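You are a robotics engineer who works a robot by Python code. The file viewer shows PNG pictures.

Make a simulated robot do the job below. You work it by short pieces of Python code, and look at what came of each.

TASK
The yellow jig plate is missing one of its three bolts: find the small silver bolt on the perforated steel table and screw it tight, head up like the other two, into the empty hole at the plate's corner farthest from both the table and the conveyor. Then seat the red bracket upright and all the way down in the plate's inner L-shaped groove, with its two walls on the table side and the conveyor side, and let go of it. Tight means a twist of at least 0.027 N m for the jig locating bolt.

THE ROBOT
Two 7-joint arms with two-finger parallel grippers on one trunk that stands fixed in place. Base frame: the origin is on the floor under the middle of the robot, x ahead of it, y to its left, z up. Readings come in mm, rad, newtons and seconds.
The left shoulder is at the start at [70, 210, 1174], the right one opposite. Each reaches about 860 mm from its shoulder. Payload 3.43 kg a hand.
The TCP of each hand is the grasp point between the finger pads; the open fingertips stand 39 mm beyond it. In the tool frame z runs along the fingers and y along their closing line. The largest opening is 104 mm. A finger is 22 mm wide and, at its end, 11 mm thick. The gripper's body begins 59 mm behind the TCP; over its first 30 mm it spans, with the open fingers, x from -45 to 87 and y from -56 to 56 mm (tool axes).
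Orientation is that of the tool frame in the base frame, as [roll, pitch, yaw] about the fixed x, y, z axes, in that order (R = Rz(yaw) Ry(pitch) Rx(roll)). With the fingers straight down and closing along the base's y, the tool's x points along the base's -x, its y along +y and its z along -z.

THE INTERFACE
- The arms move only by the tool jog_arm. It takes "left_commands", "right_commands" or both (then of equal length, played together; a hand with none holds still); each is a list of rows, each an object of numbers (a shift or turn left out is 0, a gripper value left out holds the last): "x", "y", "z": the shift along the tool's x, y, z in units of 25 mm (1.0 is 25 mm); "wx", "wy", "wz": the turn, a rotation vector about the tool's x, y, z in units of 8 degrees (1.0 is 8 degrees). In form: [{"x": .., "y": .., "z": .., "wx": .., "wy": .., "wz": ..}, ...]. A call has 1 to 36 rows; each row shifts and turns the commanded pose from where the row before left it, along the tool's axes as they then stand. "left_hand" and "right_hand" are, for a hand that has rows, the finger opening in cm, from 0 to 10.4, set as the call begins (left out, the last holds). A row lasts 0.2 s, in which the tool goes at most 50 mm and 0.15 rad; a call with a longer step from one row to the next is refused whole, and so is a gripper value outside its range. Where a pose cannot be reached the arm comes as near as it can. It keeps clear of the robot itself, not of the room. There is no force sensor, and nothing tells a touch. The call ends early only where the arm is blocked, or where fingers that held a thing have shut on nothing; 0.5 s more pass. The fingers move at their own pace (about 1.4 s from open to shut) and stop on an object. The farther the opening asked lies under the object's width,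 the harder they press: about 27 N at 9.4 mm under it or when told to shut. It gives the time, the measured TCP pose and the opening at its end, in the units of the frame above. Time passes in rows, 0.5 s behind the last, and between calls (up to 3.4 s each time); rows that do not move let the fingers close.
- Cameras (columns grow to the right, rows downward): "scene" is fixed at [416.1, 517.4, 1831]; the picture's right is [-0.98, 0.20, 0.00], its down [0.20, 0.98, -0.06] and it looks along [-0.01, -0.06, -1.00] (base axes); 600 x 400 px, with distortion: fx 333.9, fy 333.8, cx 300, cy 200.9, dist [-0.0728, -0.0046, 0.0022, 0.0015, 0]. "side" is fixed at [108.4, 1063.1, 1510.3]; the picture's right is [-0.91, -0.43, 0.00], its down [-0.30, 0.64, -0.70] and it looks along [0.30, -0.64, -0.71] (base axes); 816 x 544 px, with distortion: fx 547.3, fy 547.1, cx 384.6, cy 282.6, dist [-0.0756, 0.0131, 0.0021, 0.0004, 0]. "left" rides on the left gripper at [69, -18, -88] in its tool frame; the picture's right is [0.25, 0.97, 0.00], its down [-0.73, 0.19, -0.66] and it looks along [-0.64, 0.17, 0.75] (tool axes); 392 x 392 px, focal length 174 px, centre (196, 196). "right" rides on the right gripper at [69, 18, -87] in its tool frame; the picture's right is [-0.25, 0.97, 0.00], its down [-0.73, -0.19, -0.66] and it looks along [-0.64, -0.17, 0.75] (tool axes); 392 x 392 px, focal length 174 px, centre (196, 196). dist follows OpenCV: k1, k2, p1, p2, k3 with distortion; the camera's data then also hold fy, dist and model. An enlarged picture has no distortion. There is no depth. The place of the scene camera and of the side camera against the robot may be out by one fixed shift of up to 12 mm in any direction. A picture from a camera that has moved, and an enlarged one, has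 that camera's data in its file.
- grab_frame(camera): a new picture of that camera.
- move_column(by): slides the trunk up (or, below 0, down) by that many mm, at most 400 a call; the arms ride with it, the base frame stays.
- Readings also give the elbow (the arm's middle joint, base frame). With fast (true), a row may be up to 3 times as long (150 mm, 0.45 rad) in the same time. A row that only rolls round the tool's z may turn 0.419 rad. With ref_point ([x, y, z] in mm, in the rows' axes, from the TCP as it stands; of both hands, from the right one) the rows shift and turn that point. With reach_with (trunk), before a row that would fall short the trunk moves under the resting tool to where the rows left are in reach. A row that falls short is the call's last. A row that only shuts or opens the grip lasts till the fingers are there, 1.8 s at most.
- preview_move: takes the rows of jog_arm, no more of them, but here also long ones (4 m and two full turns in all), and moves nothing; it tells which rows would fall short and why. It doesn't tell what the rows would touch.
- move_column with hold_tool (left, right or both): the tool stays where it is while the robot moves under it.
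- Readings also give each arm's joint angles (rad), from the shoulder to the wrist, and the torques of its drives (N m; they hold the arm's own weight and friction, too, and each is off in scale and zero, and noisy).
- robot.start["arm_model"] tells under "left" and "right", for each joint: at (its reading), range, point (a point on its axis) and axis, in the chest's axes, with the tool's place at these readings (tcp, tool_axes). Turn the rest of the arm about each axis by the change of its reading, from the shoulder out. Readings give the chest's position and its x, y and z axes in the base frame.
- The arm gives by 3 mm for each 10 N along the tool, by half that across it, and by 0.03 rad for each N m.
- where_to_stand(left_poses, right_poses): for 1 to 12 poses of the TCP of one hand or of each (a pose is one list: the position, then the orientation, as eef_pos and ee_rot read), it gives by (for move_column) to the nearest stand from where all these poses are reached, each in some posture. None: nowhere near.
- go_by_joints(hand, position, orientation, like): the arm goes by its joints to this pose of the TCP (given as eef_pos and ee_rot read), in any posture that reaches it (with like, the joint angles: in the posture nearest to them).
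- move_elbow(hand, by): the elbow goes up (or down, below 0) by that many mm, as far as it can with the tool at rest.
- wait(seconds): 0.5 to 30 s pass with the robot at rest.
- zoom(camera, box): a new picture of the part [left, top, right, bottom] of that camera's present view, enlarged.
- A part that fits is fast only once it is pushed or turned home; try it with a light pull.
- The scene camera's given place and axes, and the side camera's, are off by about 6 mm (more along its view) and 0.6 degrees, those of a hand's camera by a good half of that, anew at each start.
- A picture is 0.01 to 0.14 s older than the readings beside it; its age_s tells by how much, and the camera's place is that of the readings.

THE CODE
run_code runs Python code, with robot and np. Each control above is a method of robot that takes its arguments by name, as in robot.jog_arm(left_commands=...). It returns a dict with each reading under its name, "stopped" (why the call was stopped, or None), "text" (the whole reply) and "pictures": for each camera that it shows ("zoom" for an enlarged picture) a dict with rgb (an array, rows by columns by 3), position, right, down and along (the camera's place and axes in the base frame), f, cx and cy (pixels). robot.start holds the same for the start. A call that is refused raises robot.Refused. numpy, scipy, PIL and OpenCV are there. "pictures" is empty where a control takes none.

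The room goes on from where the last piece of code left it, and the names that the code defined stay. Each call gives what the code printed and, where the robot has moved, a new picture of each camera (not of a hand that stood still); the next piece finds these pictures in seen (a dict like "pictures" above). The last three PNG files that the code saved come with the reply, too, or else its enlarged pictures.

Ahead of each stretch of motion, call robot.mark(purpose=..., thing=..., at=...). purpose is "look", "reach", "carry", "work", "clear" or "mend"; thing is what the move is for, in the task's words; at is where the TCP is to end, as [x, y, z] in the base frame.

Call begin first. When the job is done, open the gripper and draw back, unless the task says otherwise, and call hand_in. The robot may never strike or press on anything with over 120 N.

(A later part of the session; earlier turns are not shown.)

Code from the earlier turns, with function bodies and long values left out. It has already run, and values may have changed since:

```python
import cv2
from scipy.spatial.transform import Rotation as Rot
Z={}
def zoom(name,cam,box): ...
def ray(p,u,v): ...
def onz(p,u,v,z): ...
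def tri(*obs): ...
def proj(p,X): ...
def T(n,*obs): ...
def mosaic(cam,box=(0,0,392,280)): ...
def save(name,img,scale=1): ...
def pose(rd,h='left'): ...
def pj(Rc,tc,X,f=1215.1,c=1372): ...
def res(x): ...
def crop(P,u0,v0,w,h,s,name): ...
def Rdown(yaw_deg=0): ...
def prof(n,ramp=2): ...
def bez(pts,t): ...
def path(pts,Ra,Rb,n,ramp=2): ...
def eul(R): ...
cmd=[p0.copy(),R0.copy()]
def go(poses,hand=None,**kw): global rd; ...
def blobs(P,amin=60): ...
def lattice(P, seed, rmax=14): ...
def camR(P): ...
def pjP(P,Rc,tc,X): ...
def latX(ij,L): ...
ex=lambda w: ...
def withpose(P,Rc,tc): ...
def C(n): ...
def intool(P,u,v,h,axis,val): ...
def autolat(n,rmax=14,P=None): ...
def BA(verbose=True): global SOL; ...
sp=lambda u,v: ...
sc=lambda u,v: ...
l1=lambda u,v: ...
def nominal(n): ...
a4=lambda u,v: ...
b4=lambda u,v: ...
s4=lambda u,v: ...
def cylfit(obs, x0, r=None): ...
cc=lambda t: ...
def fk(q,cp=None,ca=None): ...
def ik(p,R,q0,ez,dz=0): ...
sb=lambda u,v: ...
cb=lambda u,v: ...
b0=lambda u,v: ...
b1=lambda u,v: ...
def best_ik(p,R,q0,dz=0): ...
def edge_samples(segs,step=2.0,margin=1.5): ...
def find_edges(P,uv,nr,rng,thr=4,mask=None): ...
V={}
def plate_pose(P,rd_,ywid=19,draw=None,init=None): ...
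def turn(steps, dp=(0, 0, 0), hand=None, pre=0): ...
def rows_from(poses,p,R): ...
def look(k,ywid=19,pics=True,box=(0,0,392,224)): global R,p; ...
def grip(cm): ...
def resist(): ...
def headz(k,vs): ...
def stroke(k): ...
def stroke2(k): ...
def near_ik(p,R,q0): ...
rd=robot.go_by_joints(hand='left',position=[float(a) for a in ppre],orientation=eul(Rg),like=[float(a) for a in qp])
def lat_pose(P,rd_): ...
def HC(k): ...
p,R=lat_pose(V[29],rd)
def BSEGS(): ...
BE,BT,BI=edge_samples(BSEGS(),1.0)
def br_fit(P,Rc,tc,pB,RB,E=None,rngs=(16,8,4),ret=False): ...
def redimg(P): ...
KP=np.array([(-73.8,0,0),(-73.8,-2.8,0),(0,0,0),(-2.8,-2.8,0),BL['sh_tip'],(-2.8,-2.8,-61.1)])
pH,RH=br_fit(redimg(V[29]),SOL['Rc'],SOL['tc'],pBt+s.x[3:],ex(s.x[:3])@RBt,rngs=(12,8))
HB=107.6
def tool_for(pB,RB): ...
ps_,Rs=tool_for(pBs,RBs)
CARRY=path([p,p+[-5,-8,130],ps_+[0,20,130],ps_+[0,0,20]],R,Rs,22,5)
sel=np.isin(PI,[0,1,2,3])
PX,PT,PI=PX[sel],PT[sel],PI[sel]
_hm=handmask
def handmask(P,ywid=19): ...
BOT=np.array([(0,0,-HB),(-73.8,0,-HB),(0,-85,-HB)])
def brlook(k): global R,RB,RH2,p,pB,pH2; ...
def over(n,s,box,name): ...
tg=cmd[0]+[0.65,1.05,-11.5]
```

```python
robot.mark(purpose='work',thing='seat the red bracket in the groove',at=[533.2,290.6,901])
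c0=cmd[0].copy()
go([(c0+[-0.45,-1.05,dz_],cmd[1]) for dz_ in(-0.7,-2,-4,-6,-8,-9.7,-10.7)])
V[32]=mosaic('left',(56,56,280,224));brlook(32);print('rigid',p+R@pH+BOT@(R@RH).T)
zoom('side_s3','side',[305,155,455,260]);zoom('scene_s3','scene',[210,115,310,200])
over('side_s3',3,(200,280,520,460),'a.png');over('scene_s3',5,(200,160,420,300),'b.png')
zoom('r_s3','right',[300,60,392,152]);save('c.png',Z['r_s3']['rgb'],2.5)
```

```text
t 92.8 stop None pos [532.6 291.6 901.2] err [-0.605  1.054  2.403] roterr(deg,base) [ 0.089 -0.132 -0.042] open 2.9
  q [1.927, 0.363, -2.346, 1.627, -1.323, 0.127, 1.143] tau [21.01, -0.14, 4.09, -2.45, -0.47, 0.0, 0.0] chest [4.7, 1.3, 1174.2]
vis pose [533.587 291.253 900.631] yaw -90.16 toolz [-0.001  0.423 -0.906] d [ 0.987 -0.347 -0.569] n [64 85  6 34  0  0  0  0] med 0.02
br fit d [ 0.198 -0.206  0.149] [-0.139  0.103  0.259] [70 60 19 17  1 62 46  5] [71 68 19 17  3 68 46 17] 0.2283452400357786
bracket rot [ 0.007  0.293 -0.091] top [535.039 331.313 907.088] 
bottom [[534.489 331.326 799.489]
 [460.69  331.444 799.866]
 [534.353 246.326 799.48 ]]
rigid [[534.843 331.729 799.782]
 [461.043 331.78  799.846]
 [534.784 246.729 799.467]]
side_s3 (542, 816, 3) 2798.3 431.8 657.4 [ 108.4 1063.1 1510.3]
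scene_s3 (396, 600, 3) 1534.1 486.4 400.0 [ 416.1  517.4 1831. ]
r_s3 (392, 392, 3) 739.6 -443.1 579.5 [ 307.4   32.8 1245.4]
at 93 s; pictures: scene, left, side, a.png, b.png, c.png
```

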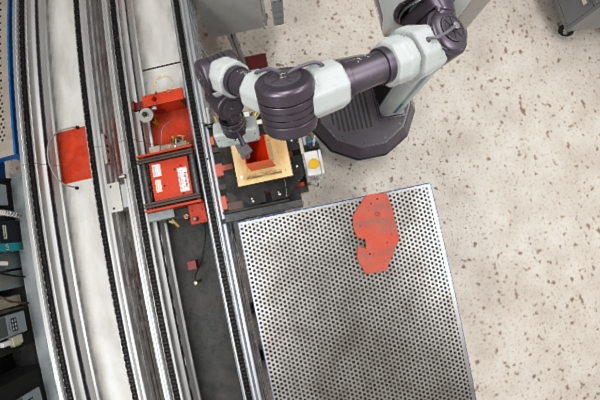

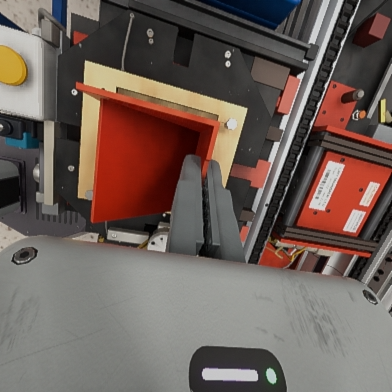

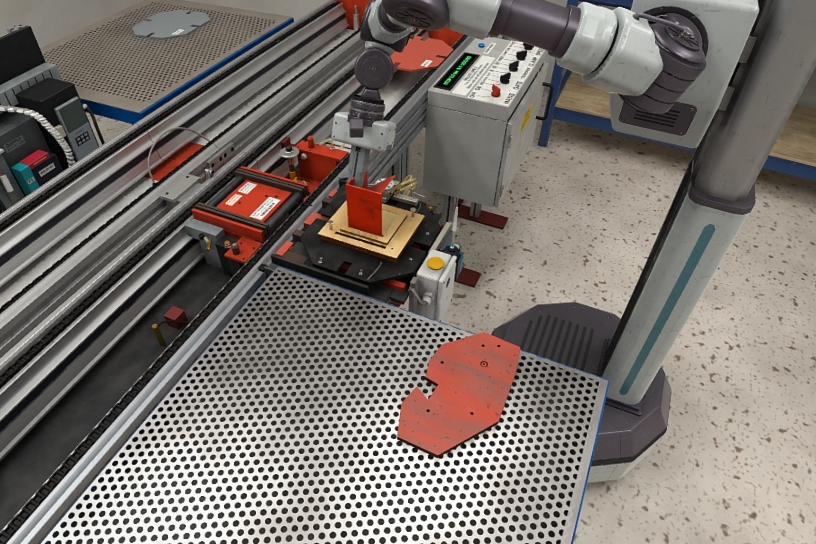

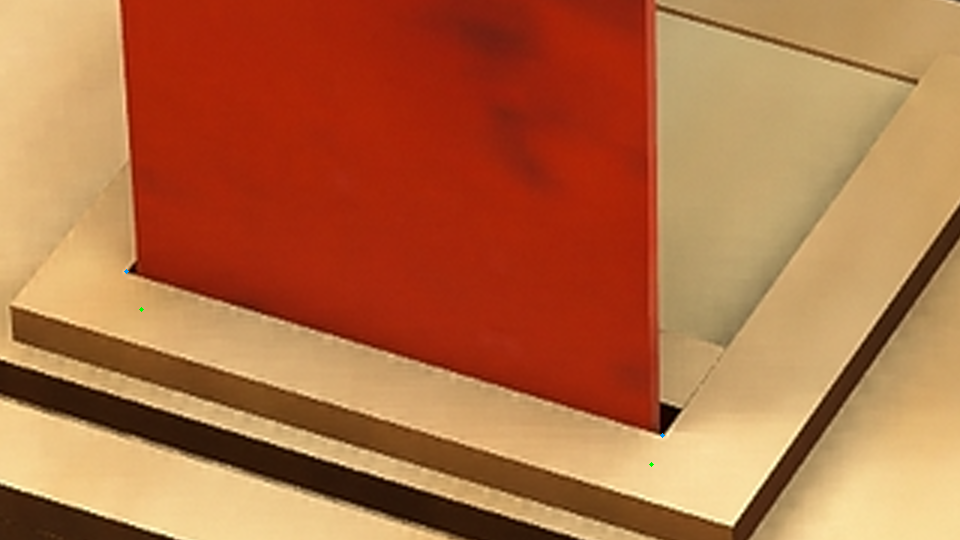

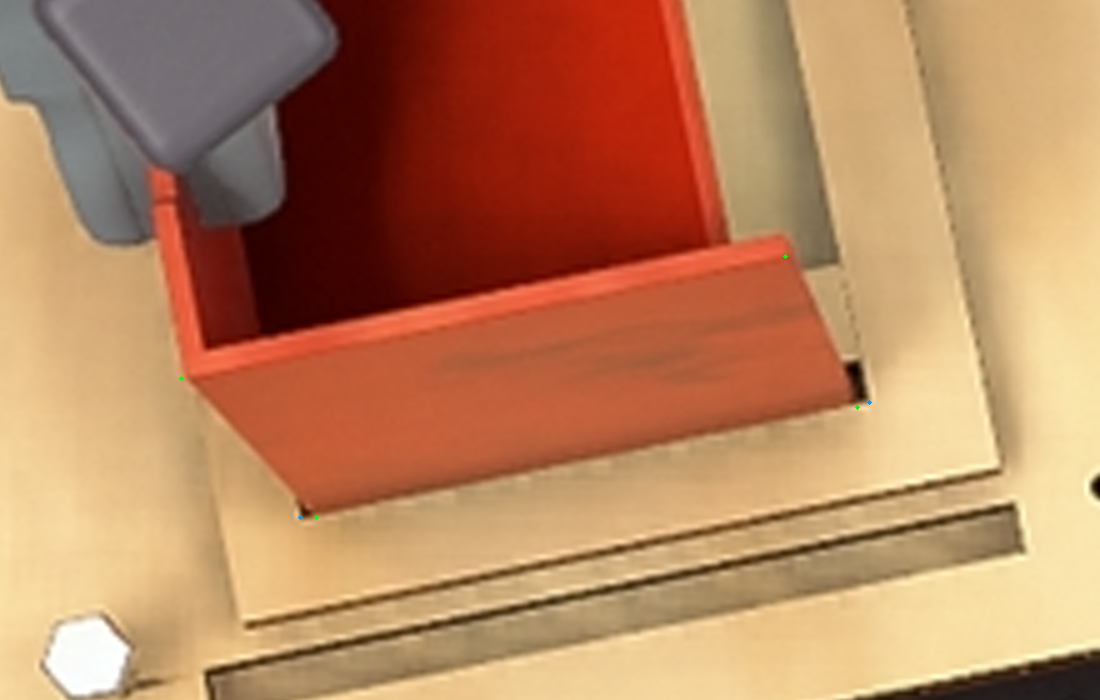

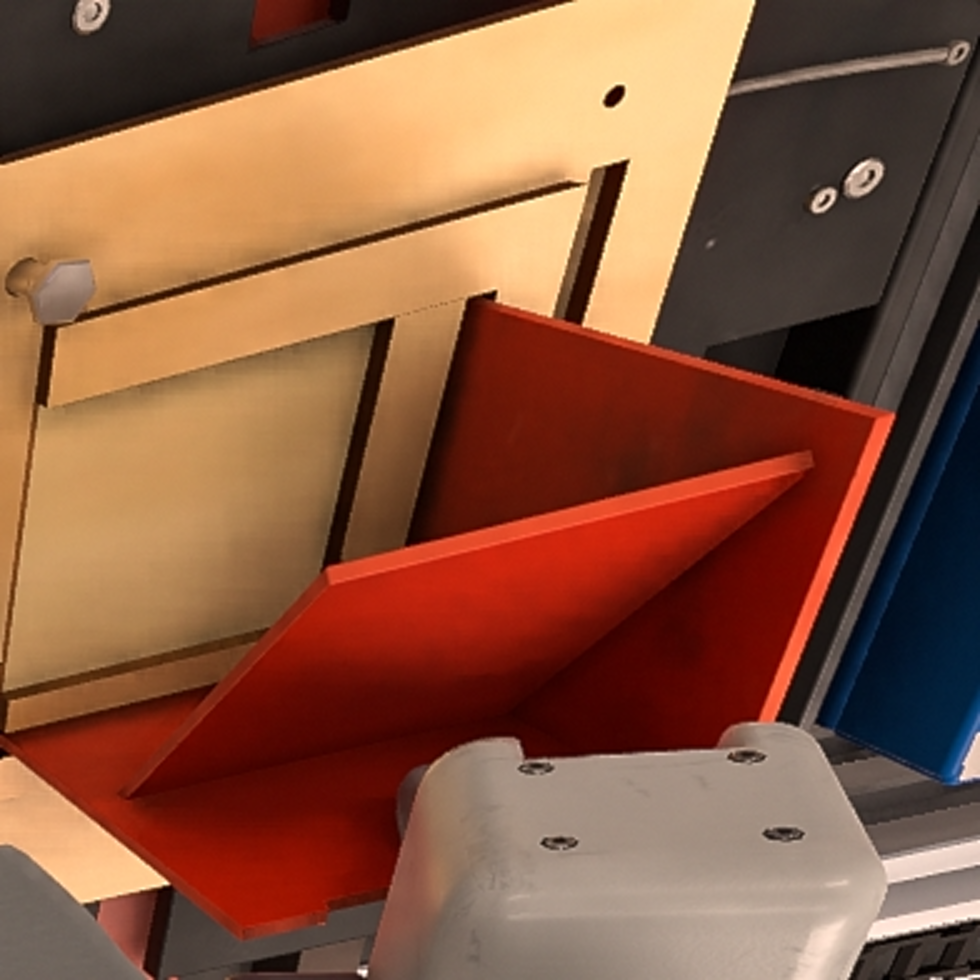

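```python
end=cmd[0]-cmd[1][:,2]*110+[0,0,20]
robot.mark(purpose='clear',thing='red bracket',at=[float(a) for a in end])
OUT=path([cmd[0],cmd[0]-cmd[1][:,2]*60,end],cmd[1],cmd[1],8,3)
pv=robot.preview_move(left_commands=rows_from(OUT,*cmd))['text'];print(pv)
if pv.startswith('every'):
    grip(2.0)
    if rd['left_opening']>17: go(OUT)
zoom('side_s4','side',[305,155,455,260]);zoom('scene_s4','scene',[210,115,310,200])
over('side_s4',2,(60,0,700,542),'a.png');over('scene_s4',3,(140,70,480,350),'b.png')
V[33]=mosaic('left',(56,0,280,224));save('c.png',V[33]['rgb'],.7)
```

```text
every row is in reach
t 93.6 stop None pos [532.4 292.3 899. ] err [-0.805  1.754  0.203] roterr(deg,base) [-0.025 -0.08  -0.132] open 20.0
  q [1.923, 0.363, -2.346, 1.623, -1.321, 0.127, 1.143] tau [21.87, -0.27, 4.47, -2.16, -0.84, -0.22, 0.02] chest [4.7, 1.4, 1174.2]
t 95.7 stop None pos [ 533.5  244.4 1019.1] err [0.244 0.053 0.475] roterr(deg,base) [-0.025 -0.08  -0.132] open 20.0
  q [2.208, 0.22, -2.395, 1.655, -1.332, 0.428, 1.148] tau [20.08, 0.06, 3.8, -3.89, -0.86, -0.06, -0.02] chest [4.2, 1.1, 1175.4]
side_s4 (542, 816, 3) 2798.3 431.8 657.4 [ 108.4 1063.1 1510.3]
scene_s4 (396, 600, 3) 1534.1 486.4 400.0 [ 416.1  517.4 1831. ]
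at 96 s; pictures: scene, left, side, a.png, b.png, c.png
```

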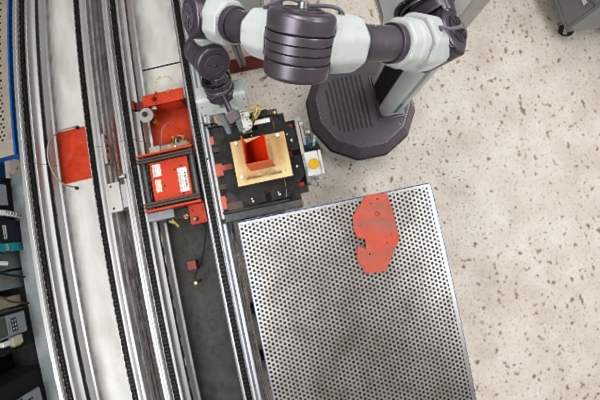

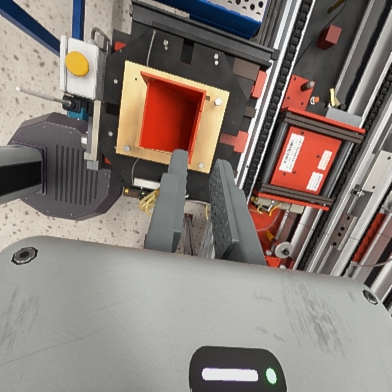

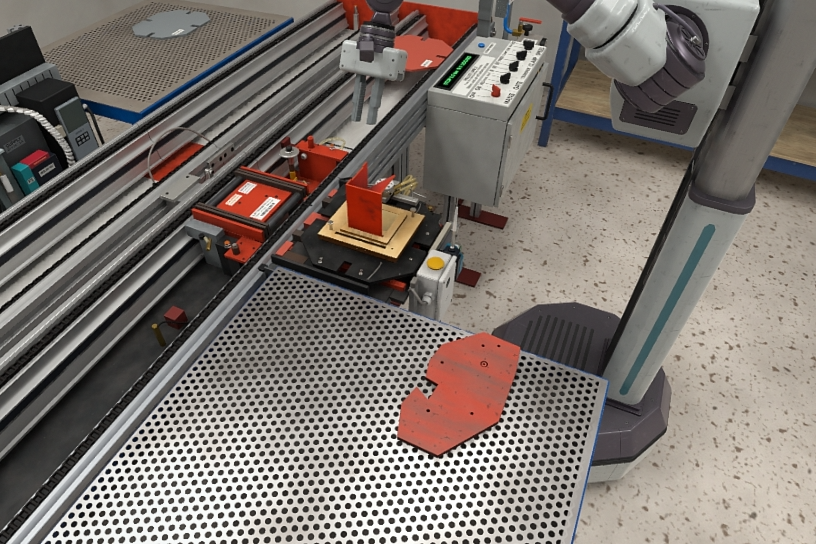

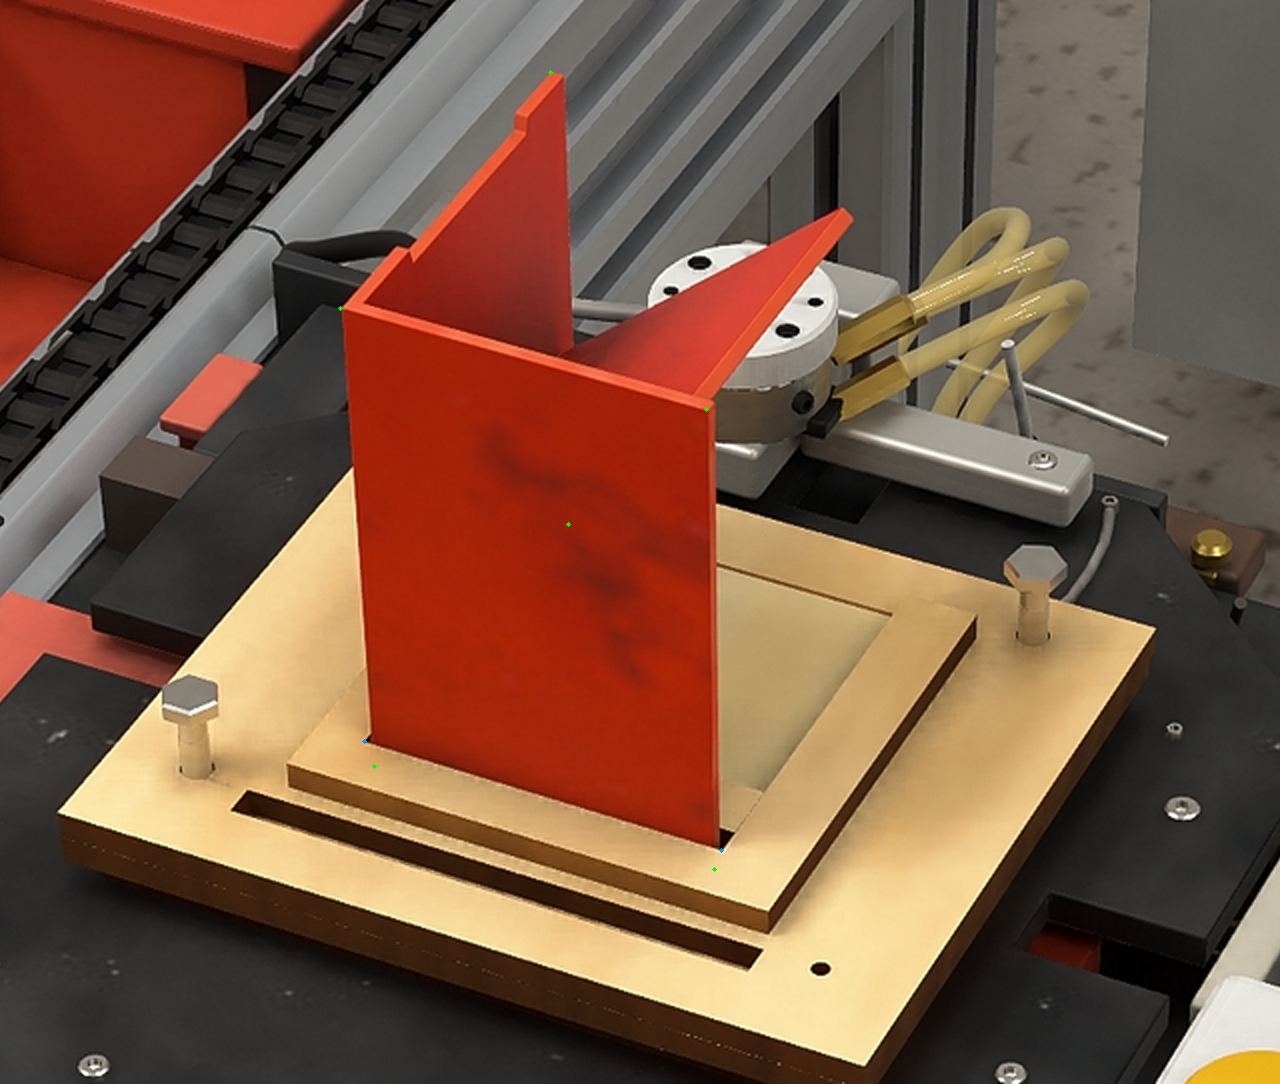

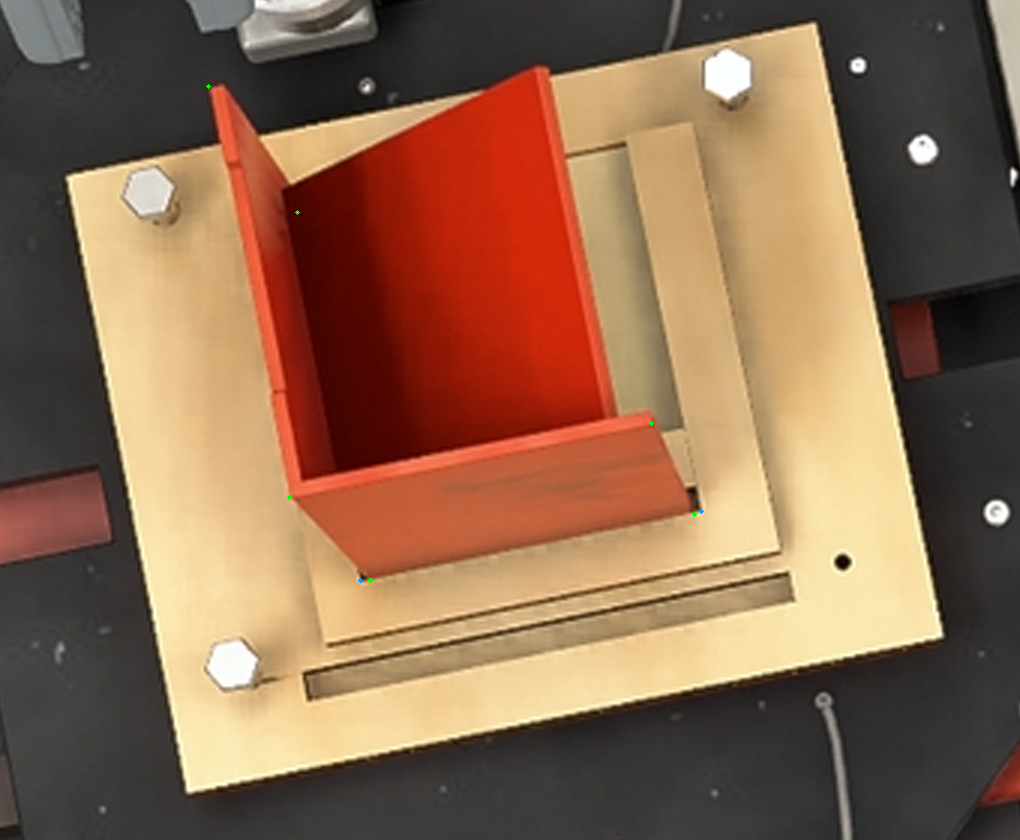

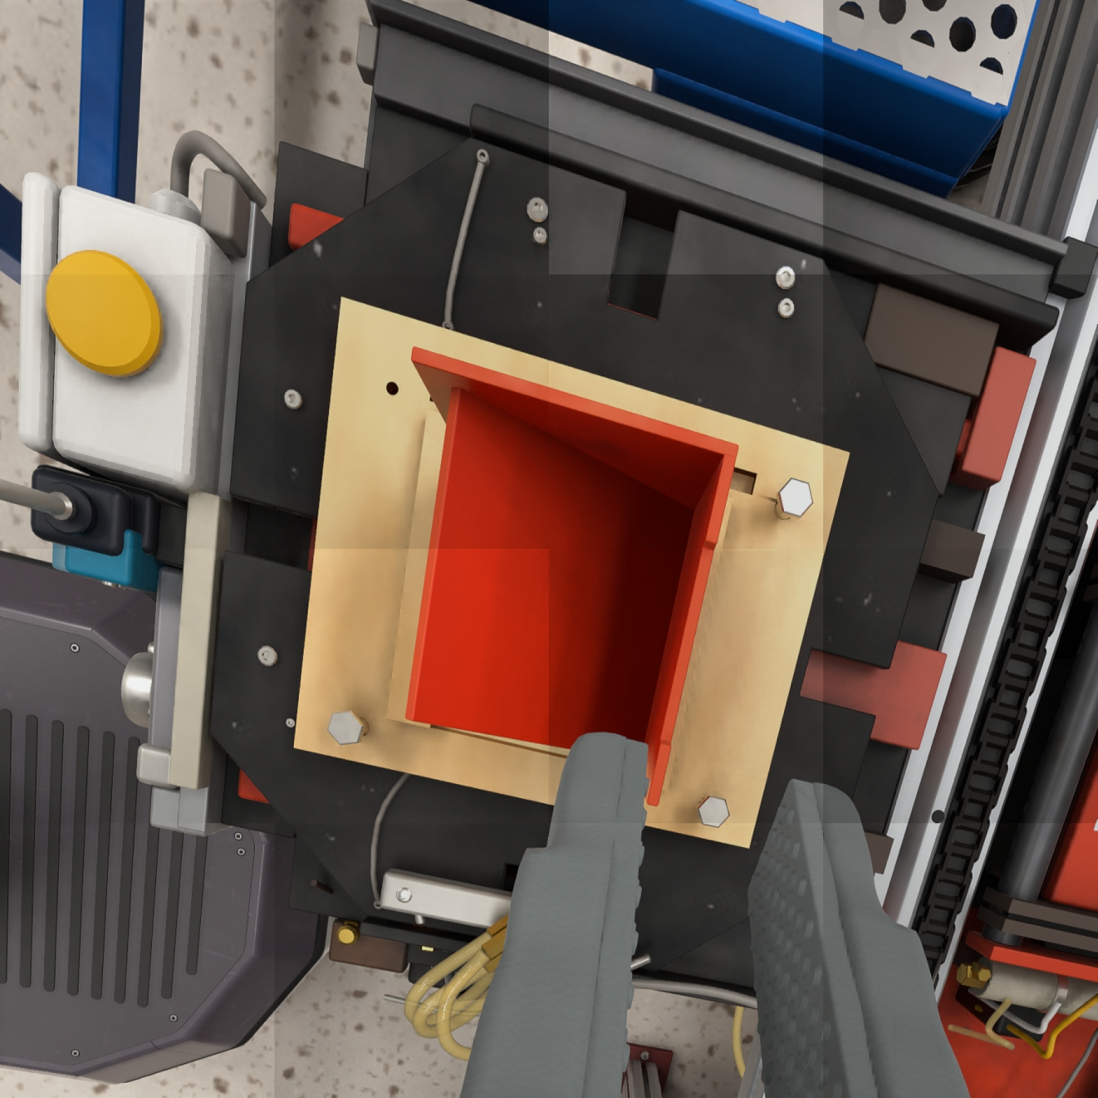

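Request:
hand_in()

```text
Handed in.
```

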